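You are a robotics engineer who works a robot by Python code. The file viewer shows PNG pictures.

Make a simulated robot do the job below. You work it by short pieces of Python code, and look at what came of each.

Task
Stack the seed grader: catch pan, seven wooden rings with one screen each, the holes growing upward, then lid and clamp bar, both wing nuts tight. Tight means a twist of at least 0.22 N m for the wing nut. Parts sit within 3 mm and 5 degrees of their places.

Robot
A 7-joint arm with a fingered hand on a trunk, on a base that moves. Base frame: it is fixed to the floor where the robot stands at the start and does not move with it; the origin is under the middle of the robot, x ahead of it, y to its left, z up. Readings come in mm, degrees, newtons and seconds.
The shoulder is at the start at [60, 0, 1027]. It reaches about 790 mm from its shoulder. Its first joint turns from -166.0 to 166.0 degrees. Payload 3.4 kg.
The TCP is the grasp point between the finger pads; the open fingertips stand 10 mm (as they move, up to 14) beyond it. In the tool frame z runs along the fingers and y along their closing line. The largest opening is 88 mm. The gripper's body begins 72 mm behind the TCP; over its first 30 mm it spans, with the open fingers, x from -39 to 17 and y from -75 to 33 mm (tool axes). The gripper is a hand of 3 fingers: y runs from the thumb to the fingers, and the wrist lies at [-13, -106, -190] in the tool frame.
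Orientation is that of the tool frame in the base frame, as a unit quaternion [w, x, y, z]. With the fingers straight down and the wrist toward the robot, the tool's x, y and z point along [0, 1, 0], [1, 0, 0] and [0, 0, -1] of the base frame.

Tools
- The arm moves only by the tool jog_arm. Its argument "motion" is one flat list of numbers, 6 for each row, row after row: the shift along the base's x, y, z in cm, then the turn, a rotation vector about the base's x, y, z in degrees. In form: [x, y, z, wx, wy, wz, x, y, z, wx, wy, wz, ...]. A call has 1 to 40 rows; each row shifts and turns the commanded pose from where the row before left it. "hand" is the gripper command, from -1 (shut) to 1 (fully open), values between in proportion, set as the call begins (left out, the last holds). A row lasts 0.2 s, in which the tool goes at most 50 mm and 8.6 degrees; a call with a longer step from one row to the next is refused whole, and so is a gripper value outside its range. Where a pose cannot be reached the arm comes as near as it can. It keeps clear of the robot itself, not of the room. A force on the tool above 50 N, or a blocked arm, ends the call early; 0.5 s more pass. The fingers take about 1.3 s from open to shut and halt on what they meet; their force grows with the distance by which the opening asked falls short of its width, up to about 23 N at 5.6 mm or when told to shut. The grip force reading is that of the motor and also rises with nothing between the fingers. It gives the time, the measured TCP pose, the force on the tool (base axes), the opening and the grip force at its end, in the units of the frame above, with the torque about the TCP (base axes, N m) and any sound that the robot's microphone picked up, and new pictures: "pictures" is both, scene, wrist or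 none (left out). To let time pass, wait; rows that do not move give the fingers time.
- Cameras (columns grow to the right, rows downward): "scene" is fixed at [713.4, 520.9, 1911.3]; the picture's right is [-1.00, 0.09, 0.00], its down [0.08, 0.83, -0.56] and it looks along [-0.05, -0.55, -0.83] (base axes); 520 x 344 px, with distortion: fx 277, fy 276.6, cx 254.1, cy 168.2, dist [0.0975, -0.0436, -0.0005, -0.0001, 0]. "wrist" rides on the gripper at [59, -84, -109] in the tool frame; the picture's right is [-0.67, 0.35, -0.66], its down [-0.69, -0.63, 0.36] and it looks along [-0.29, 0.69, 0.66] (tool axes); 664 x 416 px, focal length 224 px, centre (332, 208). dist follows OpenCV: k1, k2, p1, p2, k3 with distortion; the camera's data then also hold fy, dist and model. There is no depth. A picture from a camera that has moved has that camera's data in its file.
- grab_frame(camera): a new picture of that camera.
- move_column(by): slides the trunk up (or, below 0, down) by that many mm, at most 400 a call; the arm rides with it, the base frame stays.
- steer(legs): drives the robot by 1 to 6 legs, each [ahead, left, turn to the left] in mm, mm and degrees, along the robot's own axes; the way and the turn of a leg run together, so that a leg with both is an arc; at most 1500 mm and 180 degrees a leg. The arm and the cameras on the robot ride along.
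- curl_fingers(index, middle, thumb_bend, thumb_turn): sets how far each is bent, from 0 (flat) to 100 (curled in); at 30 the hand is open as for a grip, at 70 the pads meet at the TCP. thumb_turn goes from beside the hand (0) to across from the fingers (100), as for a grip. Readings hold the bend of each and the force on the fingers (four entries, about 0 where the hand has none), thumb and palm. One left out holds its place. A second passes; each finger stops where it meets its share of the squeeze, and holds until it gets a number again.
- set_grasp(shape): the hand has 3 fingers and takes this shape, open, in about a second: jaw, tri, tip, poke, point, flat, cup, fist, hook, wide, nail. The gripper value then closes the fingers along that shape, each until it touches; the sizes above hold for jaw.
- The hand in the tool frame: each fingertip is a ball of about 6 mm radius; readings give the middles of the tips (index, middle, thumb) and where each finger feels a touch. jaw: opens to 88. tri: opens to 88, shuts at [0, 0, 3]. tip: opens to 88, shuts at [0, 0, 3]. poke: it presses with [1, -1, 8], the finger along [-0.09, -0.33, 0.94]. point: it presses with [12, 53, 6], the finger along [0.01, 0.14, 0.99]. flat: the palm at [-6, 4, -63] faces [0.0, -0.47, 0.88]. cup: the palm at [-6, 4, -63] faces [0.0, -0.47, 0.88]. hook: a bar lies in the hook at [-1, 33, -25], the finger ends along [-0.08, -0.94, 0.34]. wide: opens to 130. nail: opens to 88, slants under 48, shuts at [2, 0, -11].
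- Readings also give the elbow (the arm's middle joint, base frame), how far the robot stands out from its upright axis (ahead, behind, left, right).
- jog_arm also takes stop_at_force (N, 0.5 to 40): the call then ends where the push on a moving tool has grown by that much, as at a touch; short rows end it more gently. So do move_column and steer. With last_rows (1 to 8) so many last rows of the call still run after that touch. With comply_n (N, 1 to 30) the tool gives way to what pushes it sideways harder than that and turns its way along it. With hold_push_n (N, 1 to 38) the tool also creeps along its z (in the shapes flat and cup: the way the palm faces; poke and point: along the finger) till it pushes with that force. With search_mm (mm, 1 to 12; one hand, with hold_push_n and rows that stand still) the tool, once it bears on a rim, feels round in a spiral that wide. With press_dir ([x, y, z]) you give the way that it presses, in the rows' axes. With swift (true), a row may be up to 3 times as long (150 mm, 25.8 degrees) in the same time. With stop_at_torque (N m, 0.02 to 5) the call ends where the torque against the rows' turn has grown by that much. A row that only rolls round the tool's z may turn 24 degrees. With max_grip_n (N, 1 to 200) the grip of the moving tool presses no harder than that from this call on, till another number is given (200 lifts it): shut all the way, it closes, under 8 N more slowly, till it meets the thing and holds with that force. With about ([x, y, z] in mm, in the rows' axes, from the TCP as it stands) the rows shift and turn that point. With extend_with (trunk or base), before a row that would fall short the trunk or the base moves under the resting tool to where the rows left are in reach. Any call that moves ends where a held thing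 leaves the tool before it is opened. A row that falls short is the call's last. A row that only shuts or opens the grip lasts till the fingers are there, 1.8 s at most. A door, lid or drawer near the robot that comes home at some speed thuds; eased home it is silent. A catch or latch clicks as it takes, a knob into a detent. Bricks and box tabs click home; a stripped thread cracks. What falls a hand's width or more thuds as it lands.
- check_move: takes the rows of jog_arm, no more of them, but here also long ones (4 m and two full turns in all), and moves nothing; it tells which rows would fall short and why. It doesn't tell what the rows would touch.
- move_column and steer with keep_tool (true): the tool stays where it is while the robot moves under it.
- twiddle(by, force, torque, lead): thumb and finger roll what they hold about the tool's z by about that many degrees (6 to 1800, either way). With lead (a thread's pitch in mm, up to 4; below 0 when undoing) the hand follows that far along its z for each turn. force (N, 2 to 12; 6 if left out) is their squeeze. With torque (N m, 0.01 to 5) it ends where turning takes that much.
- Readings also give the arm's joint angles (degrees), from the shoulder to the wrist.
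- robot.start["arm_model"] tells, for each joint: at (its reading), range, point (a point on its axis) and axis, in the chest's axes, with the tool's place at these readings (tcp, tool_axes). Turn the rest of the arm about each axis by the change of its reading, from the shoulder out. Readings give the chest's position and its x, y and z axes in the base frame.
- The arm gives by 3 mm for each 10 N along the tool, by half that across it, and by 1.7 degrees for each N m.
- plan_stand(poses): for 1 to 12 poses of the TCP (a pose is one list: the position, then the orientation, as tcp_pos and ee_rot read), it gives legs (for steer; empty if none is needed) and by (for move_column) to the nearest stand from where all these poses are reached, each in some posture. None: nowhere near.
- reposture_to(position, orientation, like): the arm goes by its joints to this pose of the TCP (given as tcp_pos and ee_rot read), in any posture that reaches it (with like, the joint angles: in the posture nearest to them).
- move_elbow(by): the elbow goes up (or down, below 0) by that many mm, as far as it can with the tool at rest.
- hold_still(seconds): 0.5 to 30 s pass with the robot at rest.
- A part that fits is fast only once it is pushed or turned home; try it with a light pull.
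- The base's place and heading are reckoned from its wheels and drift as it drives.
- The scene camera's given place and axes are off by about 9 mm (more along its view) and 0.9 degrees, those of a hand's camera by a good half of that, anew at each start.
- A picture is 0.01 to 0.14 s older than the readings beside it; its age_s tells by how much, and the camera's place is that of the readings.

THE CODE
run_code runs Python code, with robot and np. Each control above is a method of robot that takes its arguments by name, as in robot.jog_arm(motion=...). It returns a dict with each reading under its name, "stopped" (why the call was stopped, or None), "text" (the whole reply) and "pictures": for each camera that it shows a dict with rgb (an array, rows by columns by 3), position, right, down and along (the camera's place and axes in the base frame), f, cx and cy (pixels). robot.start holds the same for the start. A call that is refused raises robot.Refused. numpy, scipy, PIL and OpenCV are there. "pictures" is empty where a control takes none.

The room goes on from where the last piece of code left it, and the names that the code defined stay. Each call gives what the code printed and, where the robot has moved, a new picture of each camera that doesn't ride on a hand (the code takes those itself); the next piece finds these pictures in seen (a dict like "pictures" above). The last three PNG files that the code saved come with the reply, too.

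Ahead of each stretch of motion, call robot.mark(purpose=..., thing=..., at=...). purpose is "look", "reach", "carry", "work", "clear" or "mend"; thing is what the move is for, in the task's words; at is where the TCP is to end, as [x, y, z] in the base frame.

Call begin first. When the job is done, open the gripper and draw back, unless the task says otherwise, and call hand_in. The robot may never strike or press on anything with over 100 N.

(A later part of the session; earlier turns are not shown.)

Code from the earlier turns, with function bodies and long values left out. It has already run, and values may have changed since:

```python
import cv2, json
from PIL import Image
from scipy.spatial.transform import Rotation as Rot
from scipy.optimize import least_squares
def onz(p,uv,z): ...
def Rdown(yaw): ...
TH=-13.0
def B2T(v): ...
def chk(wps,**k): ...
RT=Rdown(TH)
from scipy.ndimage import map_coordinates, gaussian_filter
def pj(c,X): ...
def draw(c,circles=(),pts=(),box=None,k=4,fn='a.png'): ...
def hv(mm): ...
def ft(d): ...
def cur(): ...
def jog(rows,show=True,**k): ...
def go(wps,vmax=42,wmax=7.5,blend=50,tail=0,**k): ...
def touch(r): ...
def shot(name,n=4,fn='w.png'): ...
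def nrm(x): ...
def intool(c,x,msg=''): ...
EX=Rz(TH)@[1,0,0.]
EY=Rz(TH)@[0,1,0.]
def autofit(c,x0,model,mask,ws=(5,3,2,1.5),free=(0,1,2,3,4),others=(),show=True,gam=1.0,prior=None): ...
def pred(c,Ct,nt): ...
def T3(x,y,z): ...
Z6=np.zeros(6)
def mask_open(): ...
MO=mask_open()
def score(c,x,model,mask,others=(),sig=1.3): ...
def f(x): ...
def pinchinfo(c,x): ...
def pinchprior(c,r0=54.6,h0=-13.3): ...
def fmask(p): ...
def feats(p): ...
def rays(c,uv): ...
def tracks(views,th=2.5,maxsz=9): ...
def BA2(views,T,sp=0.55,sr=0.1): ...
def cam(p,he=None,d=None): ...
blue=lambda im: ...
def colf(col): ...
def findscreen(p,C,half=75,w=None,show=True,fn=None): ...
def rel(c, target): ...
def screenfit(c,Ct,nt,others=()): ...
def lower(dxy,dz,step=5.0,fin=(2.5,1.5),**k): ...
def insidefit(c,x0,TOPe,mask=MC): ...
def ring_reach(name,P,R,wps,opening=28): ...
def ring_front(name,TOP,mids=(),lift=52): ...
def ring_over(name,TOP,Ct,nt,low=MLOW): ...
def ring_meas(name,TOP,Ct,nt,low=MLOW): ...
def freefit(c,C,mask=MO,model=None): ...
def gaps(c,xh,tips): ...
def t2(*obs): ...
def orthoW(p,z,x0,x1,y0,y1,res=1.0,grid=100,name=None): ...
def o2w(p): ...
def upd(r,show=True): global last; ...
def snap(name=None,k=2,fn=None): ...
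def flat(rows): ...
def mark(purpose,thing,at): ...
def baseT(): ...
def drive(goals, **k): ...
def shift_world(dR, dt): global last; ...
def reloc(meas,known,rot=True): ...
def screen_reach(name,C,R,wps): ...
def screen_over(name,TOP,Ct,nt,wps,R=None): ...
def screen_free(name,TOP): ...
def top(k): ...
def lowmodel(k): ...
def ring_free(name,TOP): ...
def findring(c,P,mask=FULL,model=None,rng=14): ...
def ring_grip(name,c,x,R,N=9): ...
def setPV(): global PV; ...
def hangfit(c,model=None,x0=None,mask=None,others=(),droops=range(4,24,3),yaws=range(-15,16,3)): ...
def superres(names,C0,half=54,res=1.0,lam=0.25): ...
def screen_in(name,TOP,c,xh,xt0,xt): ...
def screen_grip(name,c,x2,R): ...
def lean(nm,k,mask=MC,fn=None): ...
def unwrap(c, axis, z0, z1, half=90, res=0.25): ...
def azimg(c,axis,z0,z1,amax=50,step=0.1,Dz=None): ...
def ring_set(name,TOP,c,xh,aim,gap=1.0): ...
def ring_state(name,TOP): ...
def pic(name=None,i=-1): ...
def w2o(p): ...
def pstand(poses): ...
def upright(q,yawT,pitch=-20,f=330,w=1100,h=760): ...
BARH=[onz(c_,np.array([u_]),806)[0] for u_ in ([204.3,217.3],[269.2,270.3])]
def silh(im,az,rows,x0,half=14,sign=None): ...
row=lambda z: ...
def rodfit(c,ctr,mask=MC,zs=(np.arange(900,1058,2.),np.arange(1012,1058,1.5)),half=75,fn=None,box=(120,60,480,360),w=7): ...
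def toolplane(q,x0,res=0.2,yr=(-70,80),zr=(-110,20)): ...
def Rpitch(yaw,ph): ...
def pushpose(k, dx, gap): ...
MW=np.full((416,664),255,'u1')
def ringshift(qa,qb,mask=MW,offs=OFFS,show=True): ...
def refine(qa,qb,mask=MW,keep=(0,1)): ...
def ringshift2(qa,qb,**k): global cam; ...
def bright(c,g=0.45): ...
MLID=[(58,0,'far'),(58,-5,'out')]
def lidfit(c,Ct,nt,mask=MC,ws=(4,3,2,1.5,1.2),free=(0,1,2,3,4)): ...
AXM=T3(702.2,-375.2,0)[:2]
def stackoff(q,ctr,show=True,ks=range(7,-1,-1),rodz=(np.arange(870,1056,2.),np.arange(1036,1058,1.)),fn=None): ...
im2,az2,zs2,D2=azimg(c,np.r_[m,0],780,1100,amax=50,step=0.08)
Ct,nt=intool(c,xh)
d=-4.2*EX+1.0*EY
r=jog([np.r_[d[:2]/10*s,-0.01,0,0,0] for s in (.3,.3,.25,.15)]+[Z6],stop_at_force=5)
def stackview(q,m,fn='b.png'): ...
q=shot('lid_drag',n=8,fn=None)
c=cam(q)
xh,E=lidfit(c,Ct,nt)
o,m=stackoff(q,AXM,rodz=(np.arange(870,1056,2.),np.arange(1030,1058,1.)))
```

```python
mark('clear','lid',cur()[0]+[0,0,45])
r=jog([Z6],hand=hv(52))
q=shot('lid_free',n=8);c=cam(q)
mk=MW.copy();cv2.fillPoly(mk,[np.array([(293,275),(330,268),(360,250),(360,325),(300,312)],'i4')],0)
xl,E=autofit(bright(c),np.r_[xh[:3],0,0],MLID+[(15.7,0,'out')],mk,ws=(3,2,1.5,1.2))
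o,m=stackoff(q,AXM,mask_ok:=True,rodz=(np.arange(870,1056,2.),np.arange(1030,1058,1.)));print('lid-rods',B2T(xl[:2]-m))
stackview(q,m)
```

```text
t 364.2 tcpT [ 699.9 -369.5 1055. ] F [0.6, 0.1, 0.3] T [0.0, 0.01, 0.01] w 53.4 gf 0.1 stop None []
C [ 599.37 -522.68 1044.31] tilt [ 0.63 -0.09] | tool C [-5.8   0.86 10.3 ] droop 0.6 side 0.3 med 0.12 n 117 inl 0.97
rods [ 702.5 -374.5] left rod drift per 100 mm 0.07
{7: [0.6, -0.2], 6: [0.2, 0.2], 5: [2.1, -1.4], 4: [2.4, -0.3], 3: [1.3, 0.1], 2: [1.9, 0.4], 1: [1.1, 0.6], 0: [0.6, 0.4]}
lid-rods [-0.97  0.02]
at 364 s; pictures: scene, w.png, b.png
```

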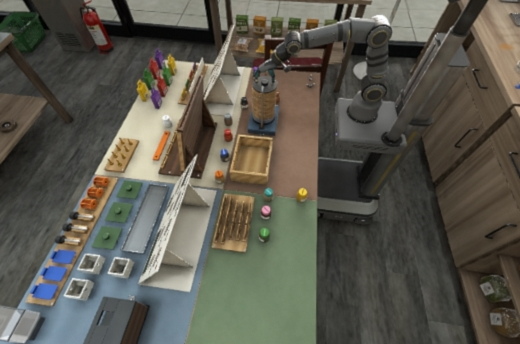

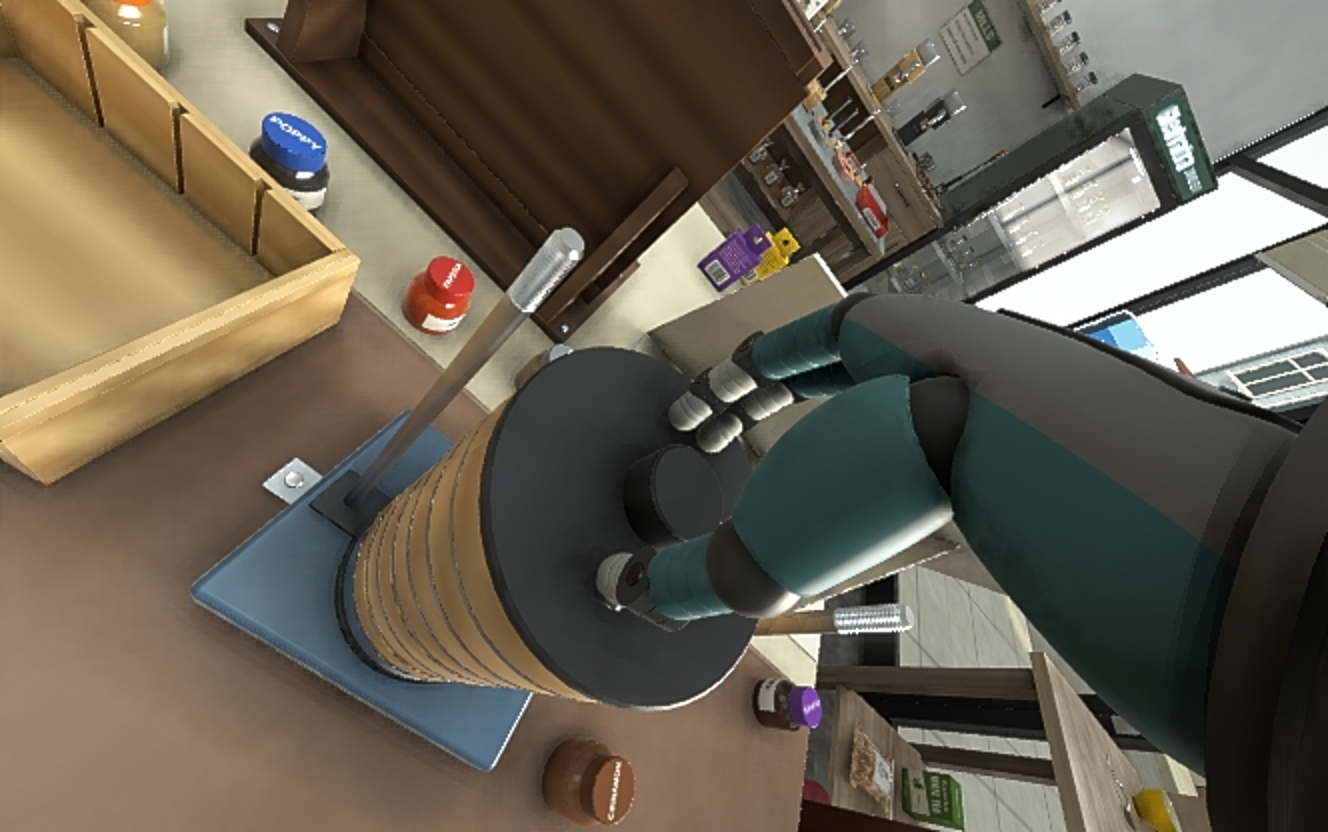

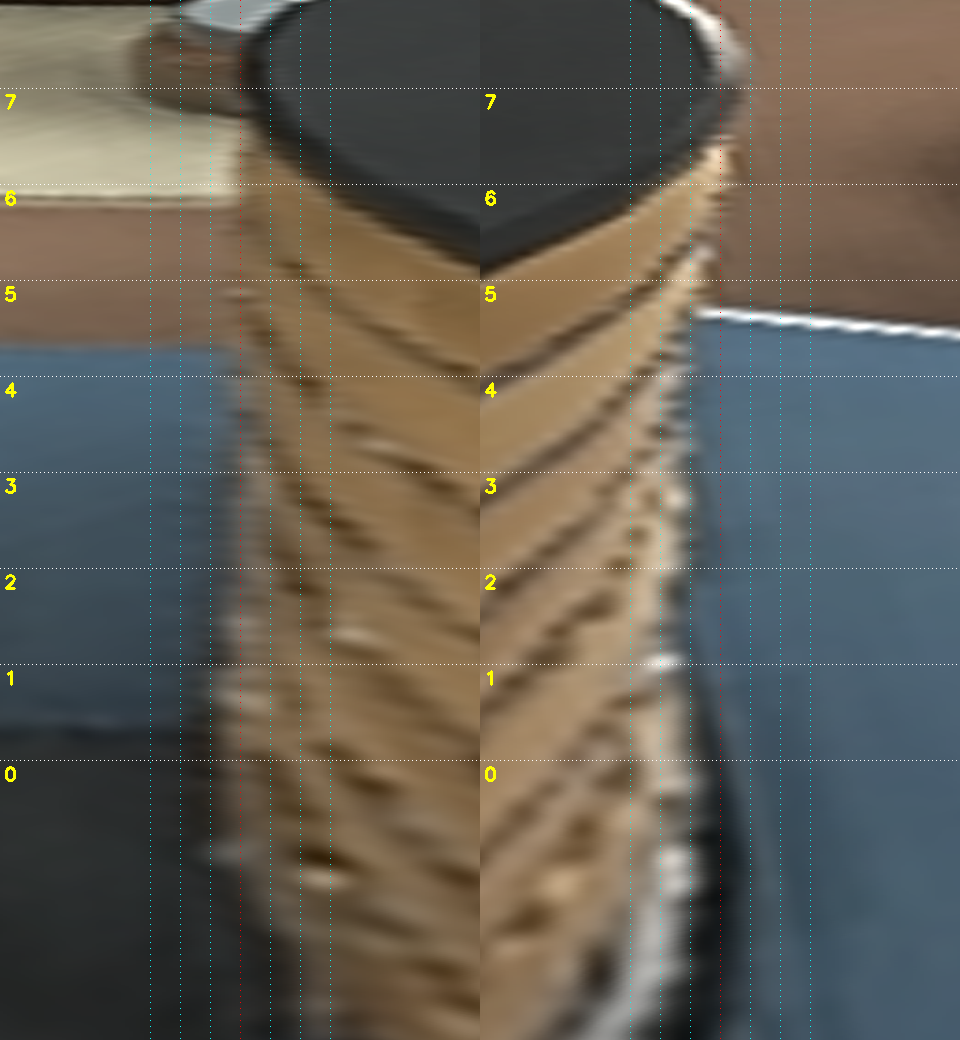

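```python
AXM=m.copy();print(B2T(AXM))
def zon(c,uv,xy):
    v=np.r_[(uv[0]-c['cx'])/c['f'],(uv[1]-c['cy'])/c['f'],1]@np.array([c['right'],c['down'],c['along']]);d=np.array(xy)[:2]-c['position'][:2]
    s=d@v[:2]/(v[:2]@v[:2]);return c['position'][2]+s*v[2]
for nm,uv,sg in [('L top',(567,243),1),('L thr',(524,299),1),('R top',(907,618),-1),('R thr',(840,620),-1)]:
    print(nm,zon(c,np.array(uv)/2-.25,m+sg*74*EY[:2]).round(1))
Image.fromarray(q['rgb']).crop((235,100,315,175)).resize((960,900),Image.BICUBIC).save('a.png')
Image.fromarray(pic('farstand')['rgb']).crop((160,160,320,300)).resize((1280,1120),Image.BICUBIC).save('b.png')
Image.fromarray(pic('purple_travel')['rgb']).resize((1328,832),Image.BICUBIC).save('c.png')
```

```text
[ 702.55 -374.48]
L top 1087.9
L thr 1065.5
R top 1087.8
R thr 1064.9
at 364 s; pictures: a.png, b.png, c.png
```

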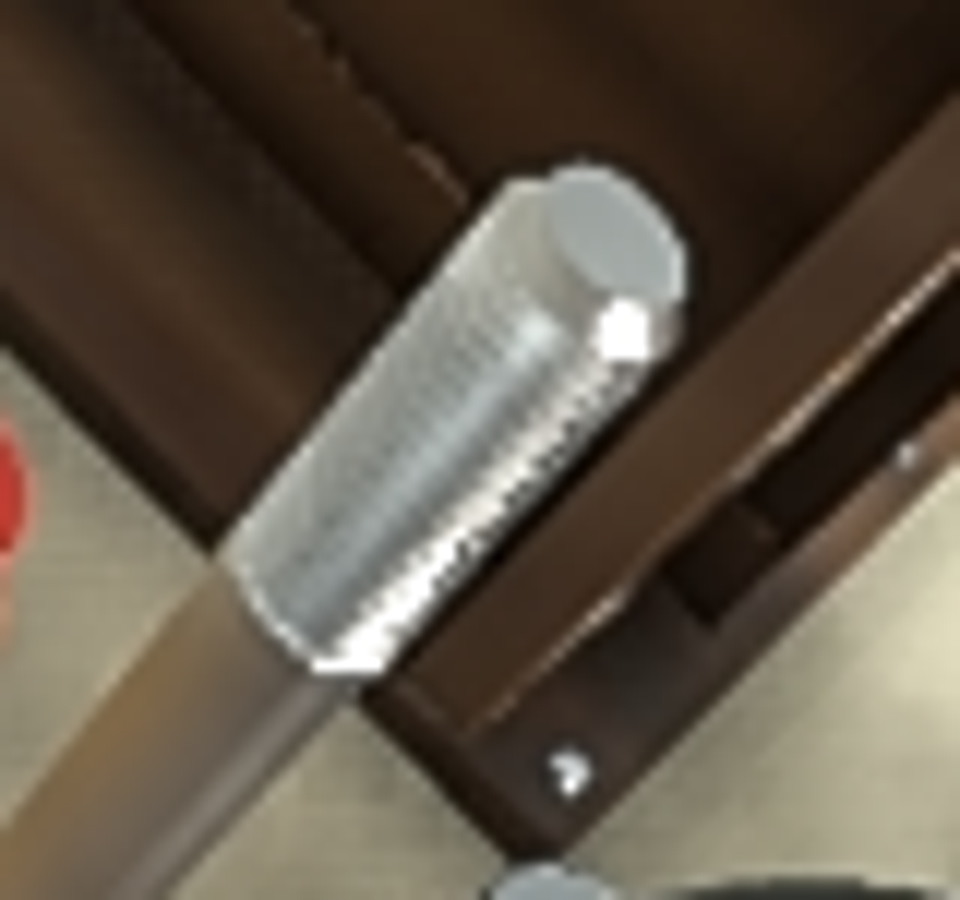

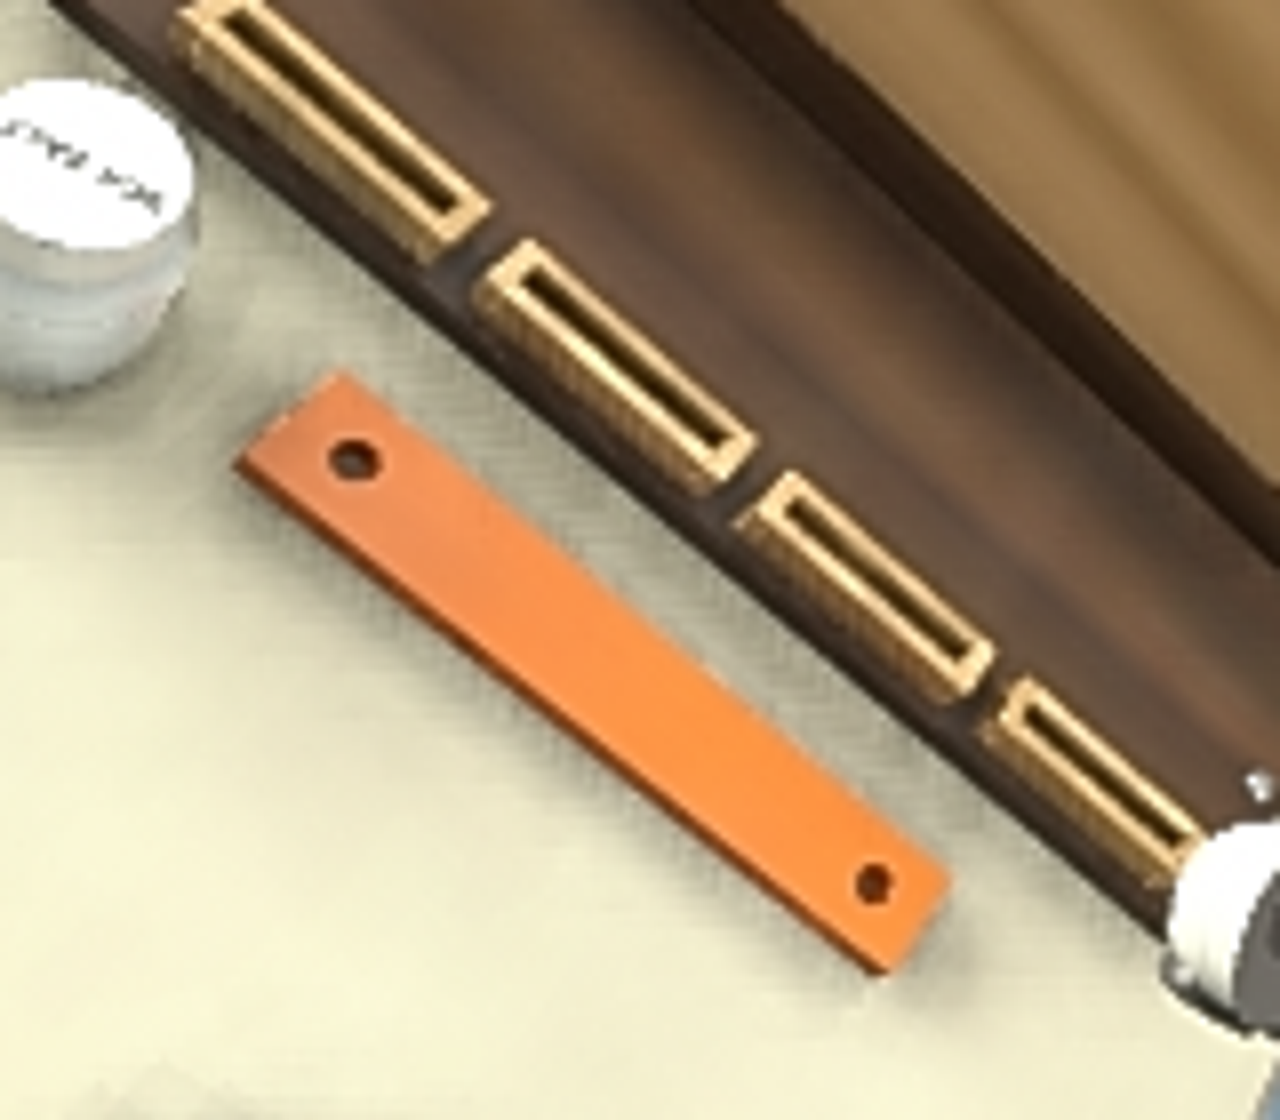

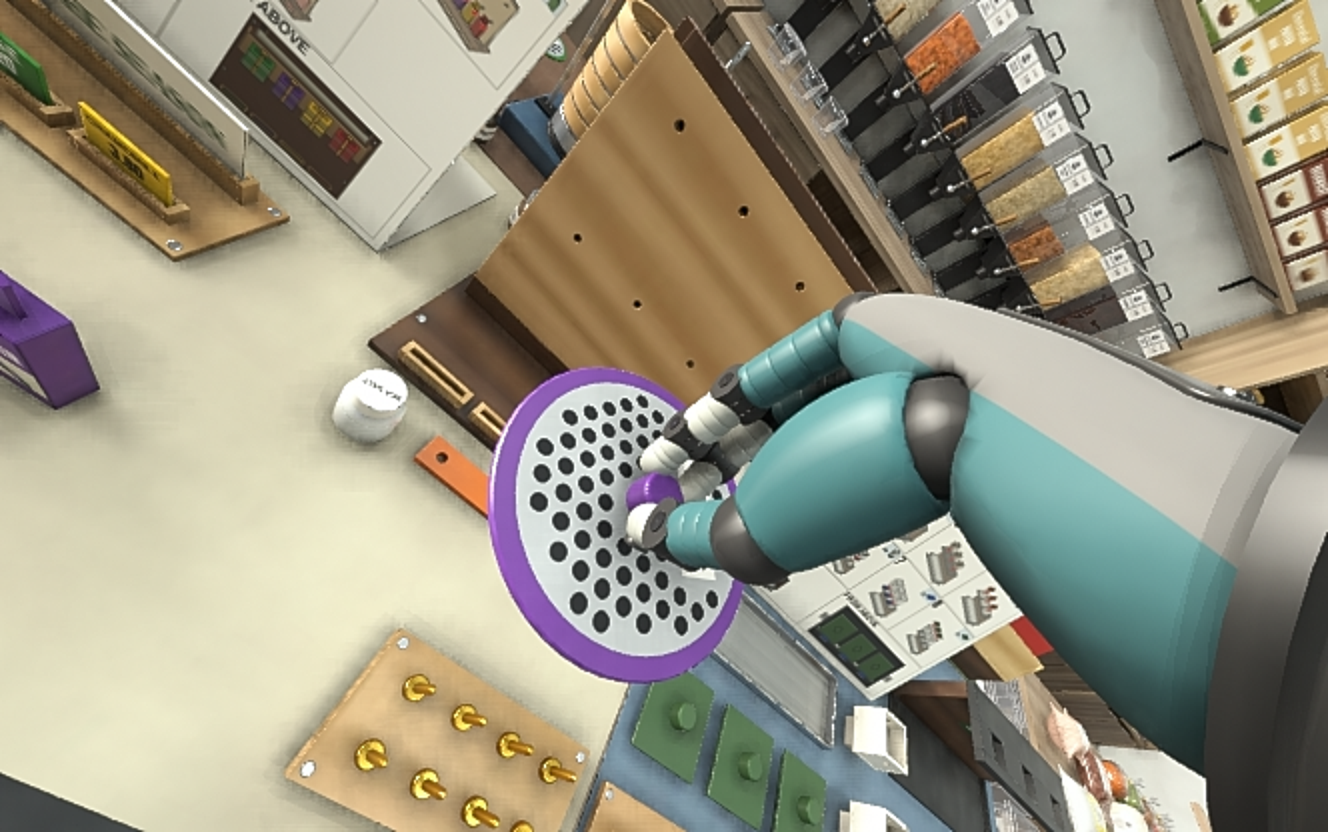

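```python
p0,R0=cur();b=baseT();print(b)
trav=T3(b[0]+385,b[1]+10,1110)
wps=[(p0+[0,0,50],R0),(T3(620,-385,1112),RT),(trav,RT)]
t=chk(wps);assert 'every row' in t
mark('clear','lid',trav)
r=go(wps,blend=30)
BARC=0.5*(BARH[0]+BARH[1])
mark('reach','clamp bar',np.r_[BARC[:2],810])
r=drive([(75,800,0),(65,1190,0),(220,1350,0),(1450,1350,0),(1810,1000,-90)])
q=shot('farlook2')
a=orthoW(q,800,900,1700,-200,1000,1.2,100);Image.fromarray(a).save('a.png')
```

```text
[ 151.86 -426.41   -0.15]
7 rows: every row is in reach
fingertips at the last pose, as now bent (base frame): [[417.0, -536.0, 1106.0], [417.0, -550.0, 1106.0], [352.0, -526.0, 1106.0]]
t 366.7 tcpT [ 536.  -416.3 1110.2] F [-0.6, 0.3, -0.2] T [0.01, -0.02, -0.03] w 52.3 gf 0.1 stop None []
  err [-0.79  0.25  0.2 ] [ 0.07 -0.09 -0.14] joints [2.6, -28.1, 1.1, 119.5, 2.1, 51.7, -2.2] chest z 1027.3
t 386.1 tcpT [1837.9  573.2 1109.2] F [0.8, 0.3, 0.6] T [0.01, 0.02, 0.01] w 52.3 gf 0.1 stop None []
legs [[-78.6, 1226.3, 0.2], [-10.0, 390.0, 0.0], [155.0, 160.0, 0.0], [1230.0, 0.0, 0.0], [557.6, 7.9, -90.0]] base [1831.52  956.98  -90.95] out [442.0, 268.0, 267.0, 280.0]
at 386 s; pictures: scene, w.png, a.png
```

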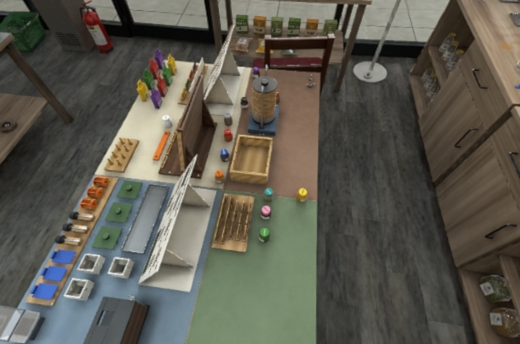

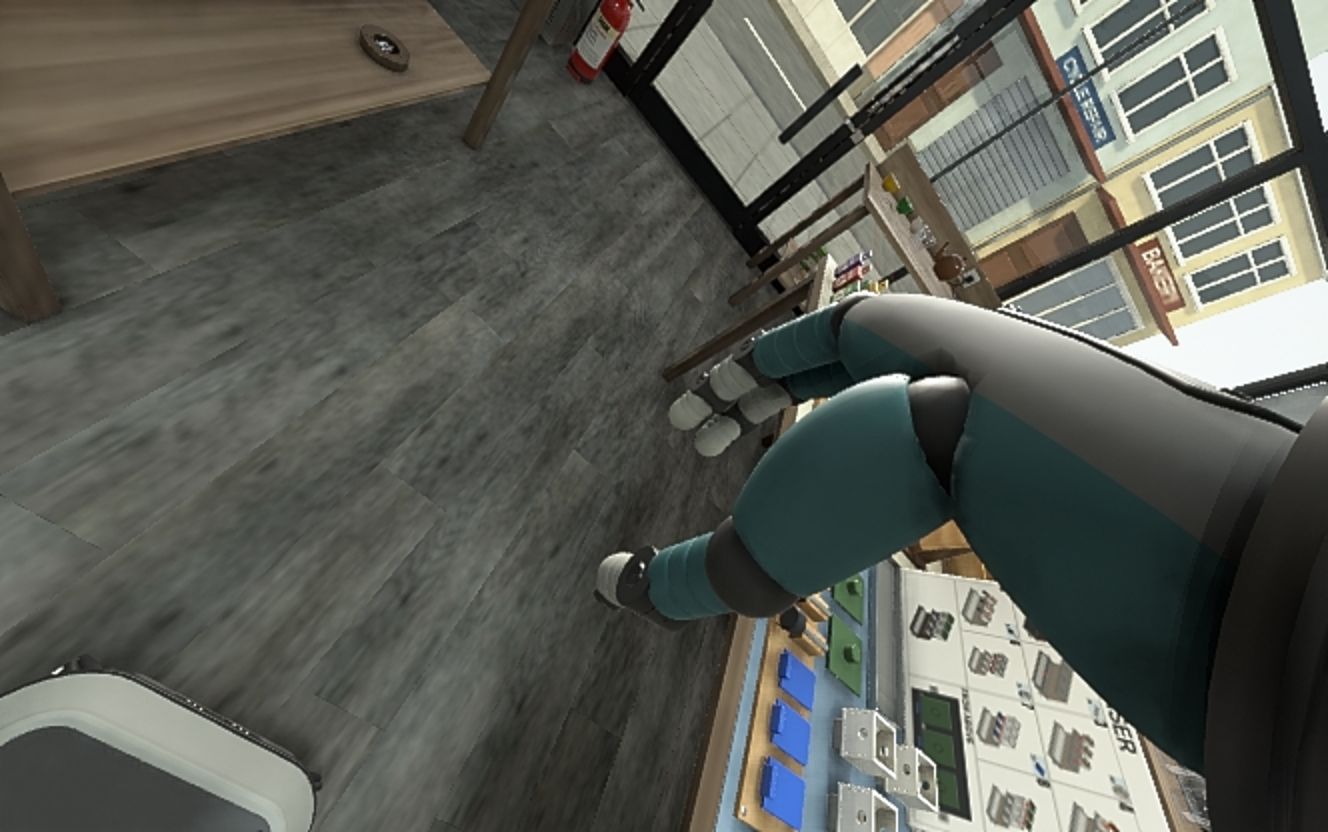

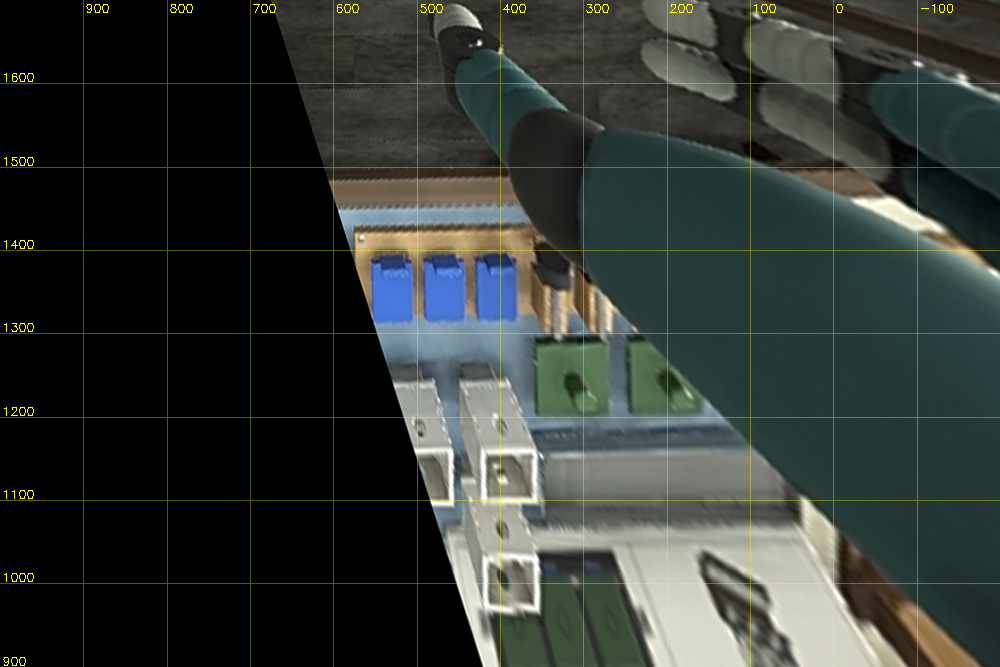

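```python
r=drive([(1805,460,-90),(1697,-168,-178.5)])
q=shot('barstand',n=6);c=cam(q)
def barmask(rgb):
    r_,g_,b_=[rgb[...,k].astype(float) for k in range(3)];return (r_>1.35*g_)&(r_>1.9*b_)&(r_>150)
a=orthoW(q,808,1100,1320,-340,20,0.3,20);Image.fromarray(a).save('a.png')
```

```text
t 393.0 tcpT [1291.1 -194.6 1109.6] F [-0.1, 0.6, 0.2] T [-0.01, -0.04, 0.0] w 52.3 gf 0.1 stop None []
legs [[497.2, -22.4, 1.0], [581.3, 399.4, -88.5]] base [1676.05 -176.97  181.35] out [442.0, 270.0, 281.0, 272.0]
at 393 s; pictures: scene, w.png, a.png
```

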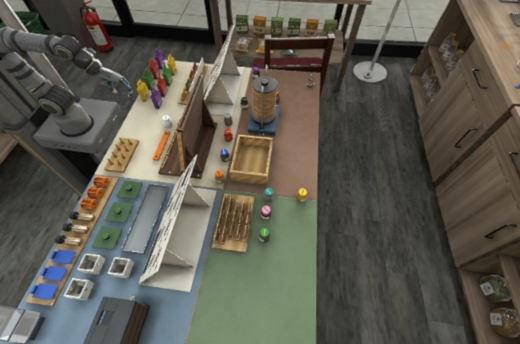

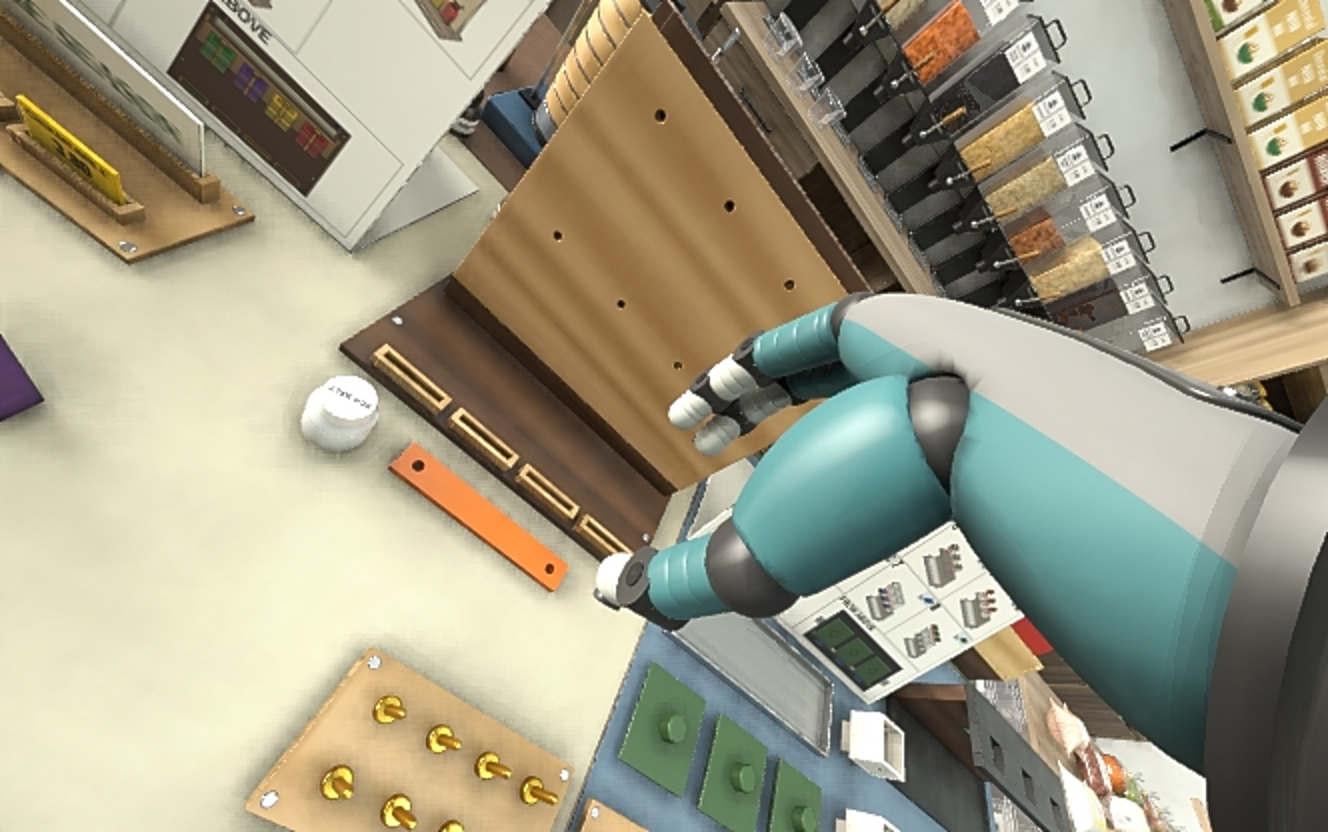

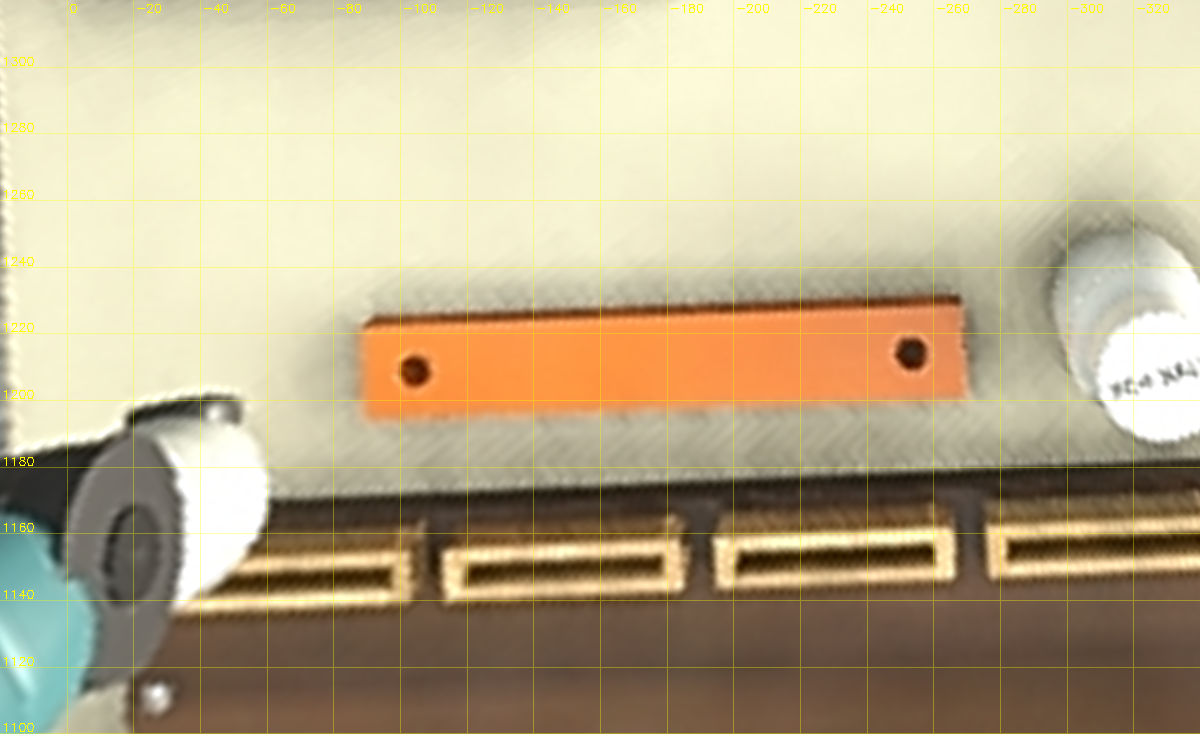

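```python
def barmodel(th=8,hw=15,hl=90,rh=4.8):
    P=[];T=[]
    def line(a,b,n):
        a,b=np.array(a,float),np.array(b,float)
        for s in np.linspace(.04,.96,n): P.append(a+s*(b-a));T.append((b-a)/np.linalg.norm(b-a))
    # bar frame: x along the bar (tool x), y away from the robot, z up
    line((-hl,hw,0),(hl,hw,0),60);line((-hl,-hw,0),(hl,-hw,0),60);line((-hl,-hw,-th),(hl,-hw,-th),40)
    line((hl,-hw,0),(hl,hw,0),14);line((-hl,-hw,0),(-hl,hw,0),14)
    for sx in (74,-74):
        for a in np.radians(np.arange(0,360,12)): P.append([sx+rh*np.cos(a),rh*np.sin(a),0]);T.append([-np.sin(a),np.cos(a),0])
    return np.array(P),np.array(T)
def edgefit(c,C,Rb,model,mask,ws=(5,3,2,1.5),free=(0,1,2,3,4,5),show=True,sig=0.7,prior=None):
    P,Tn=model;img=gaussian_filter(c['rgb'].astype(float),(sig,sig,0));C=np.array(C,float);free=list(free)
    for w in ws:
        X=C+P@Rb.T;u=pj(c,X);t=pj(c,X+Tn@Rb.T*0.2)-u;t/=np.linalg.norm(t,axis=1)[:,None];n=np.c_[t[:,1],-t[:,0]]
        ok=(u[:,0]>4)&(u[:,0]<659)&(u[:,1]>4)&(u[:,1]<411);ok[ok]=mask[u[ok,1].astype(int),u[ok,0].astype(int)]>0
        ss=np.arange(-w-.3,w+.31,.1);S_=u[ok,None]+ss[None,:,None]*n[ok,None]
        val=np.stack([map_coordinates(img[...,k],[S_[...,1],S_[...,0]],order=3) for k in range(3)],-1)
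        g=np.linalg.norm(np.gradient(val,axis=1),axis=2)*10;i=np.argmax(g*np.exp(-(ss/w)**2/3),1);gi=g[np.arange(len(i)),i];good=(gi>3)&(i>1)&(i<len(ss)-2)
        E=S_[np.arange(len(i)),i][good];nn=n[ok][good];Pp=P[ok][good]
        def pose(y):
            x=np.zeros(6);x[free]=y;return C+x[:3],Rot.from_rotvec(x[3:]/60).as_matrix()@Rb
        def f(y):
            C_,R_=pose(y);r_=np.sum((pj(c,C_+Pp@R_.T)-E)*nn,1)
            return r_ if prior is None else np.r_[r_,prior(C_,R_)]
        rr=least_squares(f,np.zeros(len(free)),loss='cauchy',f_scale=max(.3,w/4));C,Rb=pose(rr.x)
    if show: print('C',B2T(C).round(2),'tool',(c['R'].T@(C-c['tcp'])).round(2),'rot in tool',np.degrees(Rot.from_matrix(c['R'].T@Rb@np.diag([1,1,-1.])).as_rotvec()).round(2) if np.linalg.det(Rb)<0 else '','med %.2f n %d inl %.2f'%(np.median(abs(rr.fun)),len(rr.fun),np.mean(abs(rr.fun)<.6)))
    return C,Rb,E
def drawm(c,C,Rb,model,E,box,k,fn):
    im=np.array(Image.fromarray(c['rgb'].astype('u1')).crop(box).resize(((box[2]-box[0])*k,(box[3]-box[1])*k),Image.BICUBIC))
    for U,col in ((pj(c,C+model[0]@Rb.T),(0,0,255)),(E,(0,255,0))):
        for u in U: cv2.circle(im,(int((u[0]+.5-box[0])*k),int((u[1]+.5-box[1])*k)),1,col,-1)
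    Image.fromarray(im).save(fn)
MBAR=barmodel()
def Rbar(yaw): return Rdown(yaw)@np.diag([1,1,-1.])   # left-handed on purpose: x as the tool's, y ahead, z up
Cb,Rb,E=edgefit(c,T3(1211.5,-178.5,808),Rbar(TH+182),MBAR,MW,free=(0,1,5))
H=[Cb+Rb@[s,0,0] for s in (74,-74)];K=[BARC+s*EY for s in (-74,74)]
reloc(H,K);print(baseT())
RBAR=Rdown(TH+180);hov=np.r_[BARC[:2],850]+RBAR@[2,0,0]
wps=[(hov+[0,0,70]+15*EX,RBAR),(hov,RBAR)]
t=chk(wps+[(hov-[0,0,42],RBAR)]);assert 'every row' in t
r=go(wps,blend=40,hand=hv(44));touch(r)
q=shot('bar_hover',n=6);c=cam(q)
Cb,Rb,E=edgefit(c,np.r_[BARC[:2],808],Rbar(TH+180),MBAR,MO,free=(0,1,2,5),ws=(6,4,2.5,1.5))
drawm(c,Cb,Rb,MBAR,E,(190,130,420,380),4,'a.png')
```

```text
C [1211.22 -178.98  808.  ] tool [-19.03  79.38 301.4 ] rot in tool [ 0.   -0.27 -0.31] med 0.35 n 248 inl 0.92
reloc [-25.02  59.38] turn -1.88 res [[-0.0, 0.0], [0.0, -0.0]]
[1638.13 -139.95  179.47]
10 rows: every row is in reach
fingertips at the last pose, as now bent (base frame): [[1063.0, -452.0, 805.0], [1066.0, -438.0, 805.0], [1128.0, -460.0, 805.0]]
t 395.3 tcpT [1173.6 -126.8  849.9] F [0.9, 0.3, -0.2] T [0.01, -0.02, 0.02] w 43.7 gf 0.1 stop None []
  err [ 0.59  1.85 -0.1 ] [-0.04 -0.32  0.26] joints [20.3, 13.8, 17.0, 131.3, 30.3, -1.2, -36.1] chest z 1026.8
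{'bend': [50.0, 50.0, 51.0, 100.0], 'finger forces': [0.0, 0.1, 0.0, 0.0, 0.1, 0.1], 'fingertips': [[4.8, 28.0, 4.2], [-9.7, 27.8, 2.8], [0.3, -28.3, 3.2]]}
C [1175.05 -126.56  810.44] tool [-1.52 -1.6  39.29] rot in tool [-0.19 -0.03 -0.15] med 0.43 n 222 inl 0.61
at 395 s; pictures: scene, w.png, a.png
```

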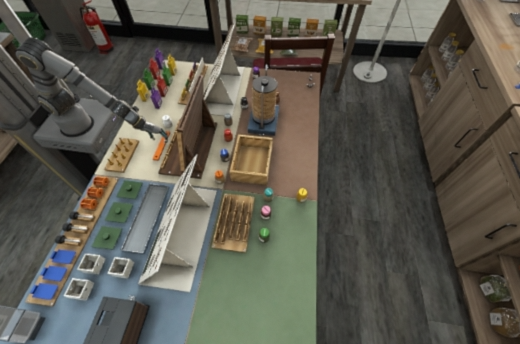

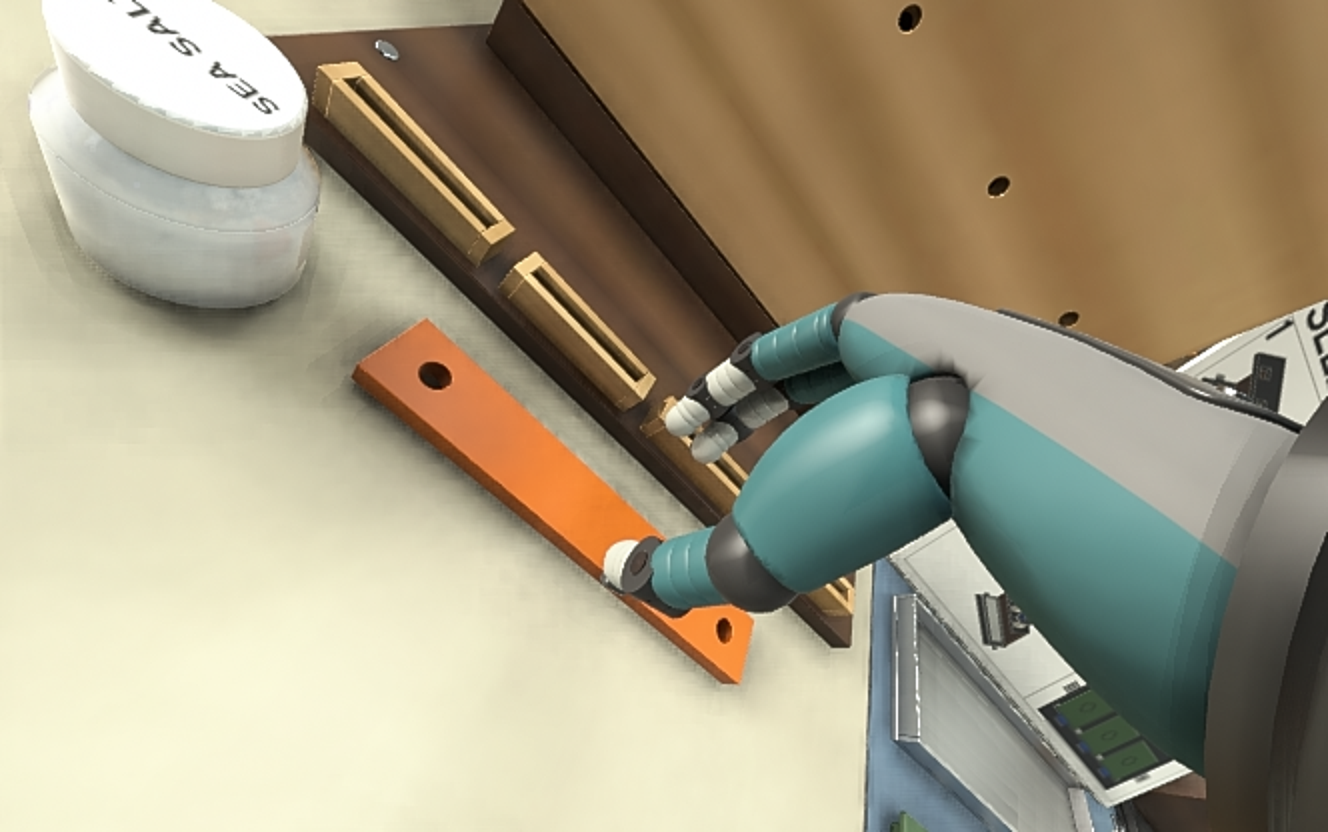

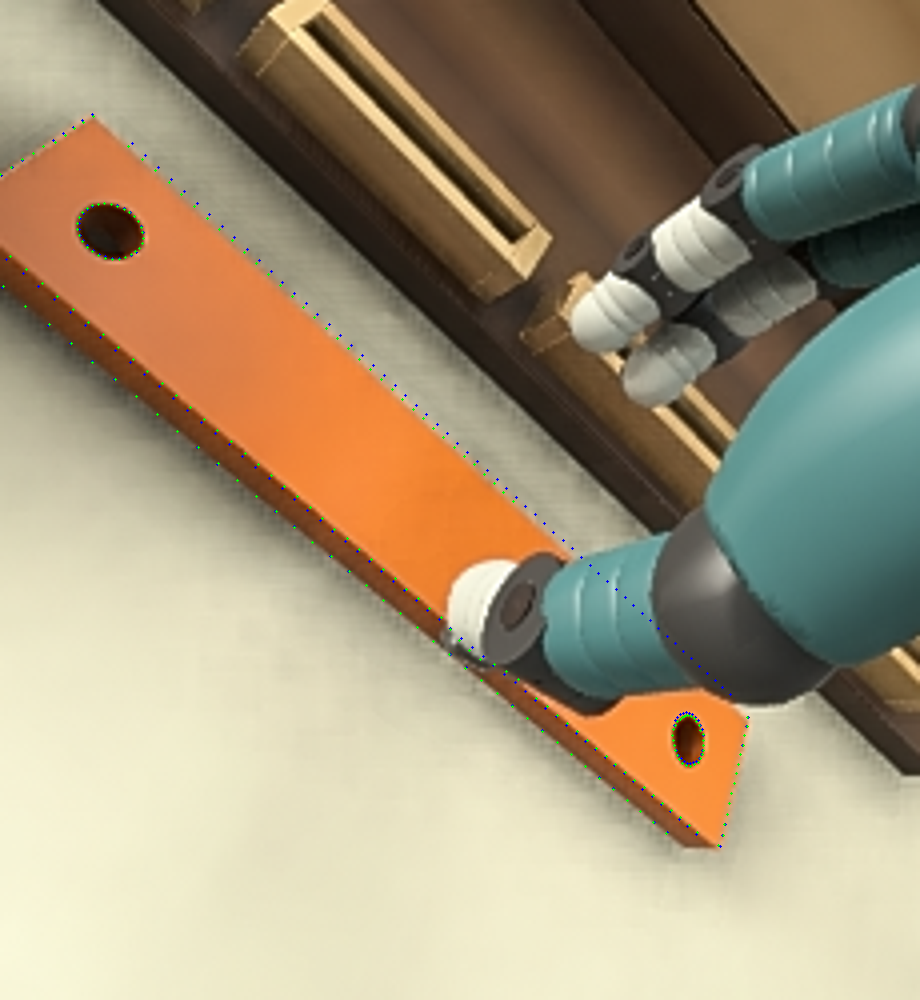

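```python
out=[]
for hw in (13.5,14,14.5):
    for th in (6,7,8,9):
        for hl in (89,90):
            M_=barmodel(th,hw,hl,4.8);C_,R_,E_=edgefit(c,Cb,Rb,M_,MO,free=(0,1,2,3,4,5),ws=(2,1.5),show=False)
            u=pj(c,C_+M_[0]@R_.T);from scipy.spatial import cKDTree
            dd=cKDTree(u).query(E_)[0];out.append((np.mean(np.minimum(dd,1)).round(3),hw,th,hl,C_[2].round(1)))
print(sorted(out)[:6])
_,hw,th,hl,_=sorted(out)[0];MBAR=barmodel(th,hw,hl,4.8)
Cb,Rb,E=edgefit(c,Cb,Rb,MBAR,MO,ws=(2,1.5,1.2))
drawm(c,Cb,Rb,MBAR,E,(170,150,400,360),5,'a.png')
for sx in (74,-74):
    Hc=Cb+Rb@[sx,0,0];pp=onz(c,E,Hc[2]);d_=np.linalg.norm(pp[:,:2]-Hc[:2],axis=1);print('hole r',np.median(d_[d_<6.5]))
```

```text
[(np.float64(0.129), 14, 9, 90, np.float64(810.9)), (np.float64(0.176), 13.5, 6, 90, np.float64(811.1)), (np.float64(0.185), 14, 9, 89, np.float64(811.6)), (np.float64(0.202), 14.5, 8, 90, np.float64(810.8)), (np.float64(0.224), 13.5, 6, 89, np.float64(811.8)), (np.float64(0.229), 14, 6, 90, np.float64(810.9))]
C [1175.76 -126.47  810.92] tool [-1.62 -2.31 38.82] rot in tool [ 0.8   0.23 -0.13] med 0.08 n 222 inl 0.98
hole r 4.838521598322511
hole r 4.737255639021903
at 395 s; pictures: a.png
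```

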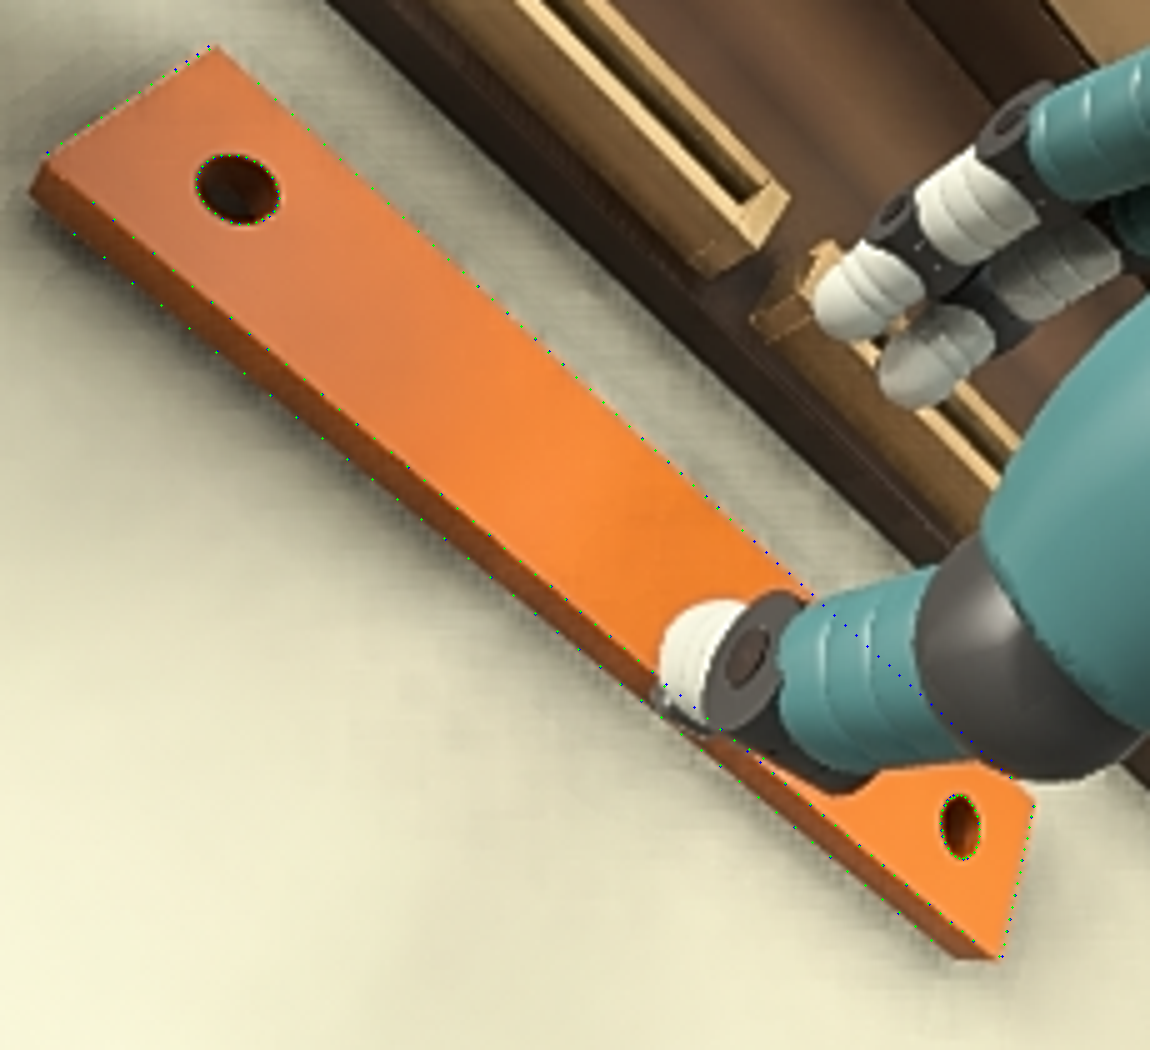

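```python
MBAR=barmodel(9.5,14,90,4.8)
g=rel(c,Cb+RBAR@[1.2,0.3,0]+[0,0,-0.7])
r=go([(g,RBAR)],vmax=15,stop_at_force=4);touch(r)
q=shot('bar_down',n=4,fn=None);c=cam(q)
C2,R2,E=edgefit(c,Cb,Rb,MBAR,MO,ws=(4,2.5,1.5,1.2))
```

```text
t 397.6 tcpT [1176.9 -127.3  815.2] F [2.8, -0.5, 0.7] T [0.0, 0.05, -0.01] w 43.4 gf 0.0 stop stopped in row 5: the force on the tool changed by as much as was asked; the commanded pose now lies on the row's line, as far along as the tool got []
  err [1.28 0.08 4.75] [-0.09 -0.07 -0.06] joints [30.2, 21.6, 27.3, 132.2, 30.1, -9.7, -39.4] chest z 1026.9
{'bend': [50.0, 51.0, 51.0, 100.0], 'finger forces': [0.0, 2.9, 0.0, 0.0, 0.1, 0.1], 'fingertips': [[4.8, 28.0, 4.2], [-8.9, 26.9, 2.9], [-0.7, -29.3, 2.8]], 'touch': [None, [-9.3, 45.9, -10.7], None]}
C [1174.71 -125.17  809.9 ] tool [-2.65  1.92  4.99] rot in tool [ 0.06 -0.25 -0.07] med 0.10 n 190 inl 0.99
at 398 s; pictures: scene
```

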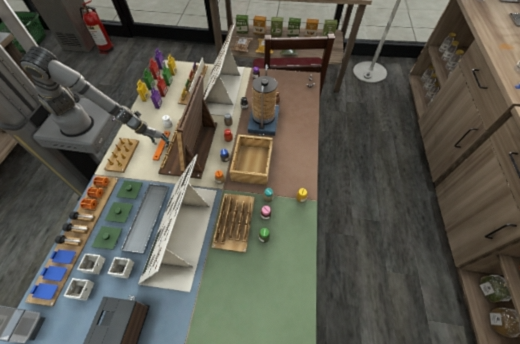

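```python
d=3.2*EX-1.2*EY*-1
r=jog([np.r_[d[:2]/10,0,0,0,0],np.r_[0,0,-0.2,0,0,0],np.r_[0,0,-0.15,0,0,0],np.r_[0,0,-0.09,0,0,0]],hand=hv(37),stop_at_force=4);touch(r)
q=shot('bar_down',n=4);c=cam(q)
C2,R2,E=edgefit(c,C2,R2,MBAR,MO,ws=(4,2.5,1.5,1.2))
```

```text
t 398.8 tcpT [1178.2 -126.1  811.3] F [-0.4, 0.1, 0.5] T [-0.01, 0.01, -0.02] w 35.6 gf 0.0 stop None []
{'bend': [52.0, 53.0, 53.0, 100.0], 'finger forces': [0.1, 0.0, 0.0, 0.0, 0.0, 0.0], 'fingertips': [[4.9, 25.5, 4.2], [-8.7, 23.8, 4.2], [0.2, -26.4, 3.1]]}
C [1176.29 -125.47  809.43] tool [-1.01  2.67  1.46] rot in tool [ 0.13 -0.21 -0.5 ] med 0.10 n 187 inl 0.99
at 399 s; pictures: scene, w.png
```

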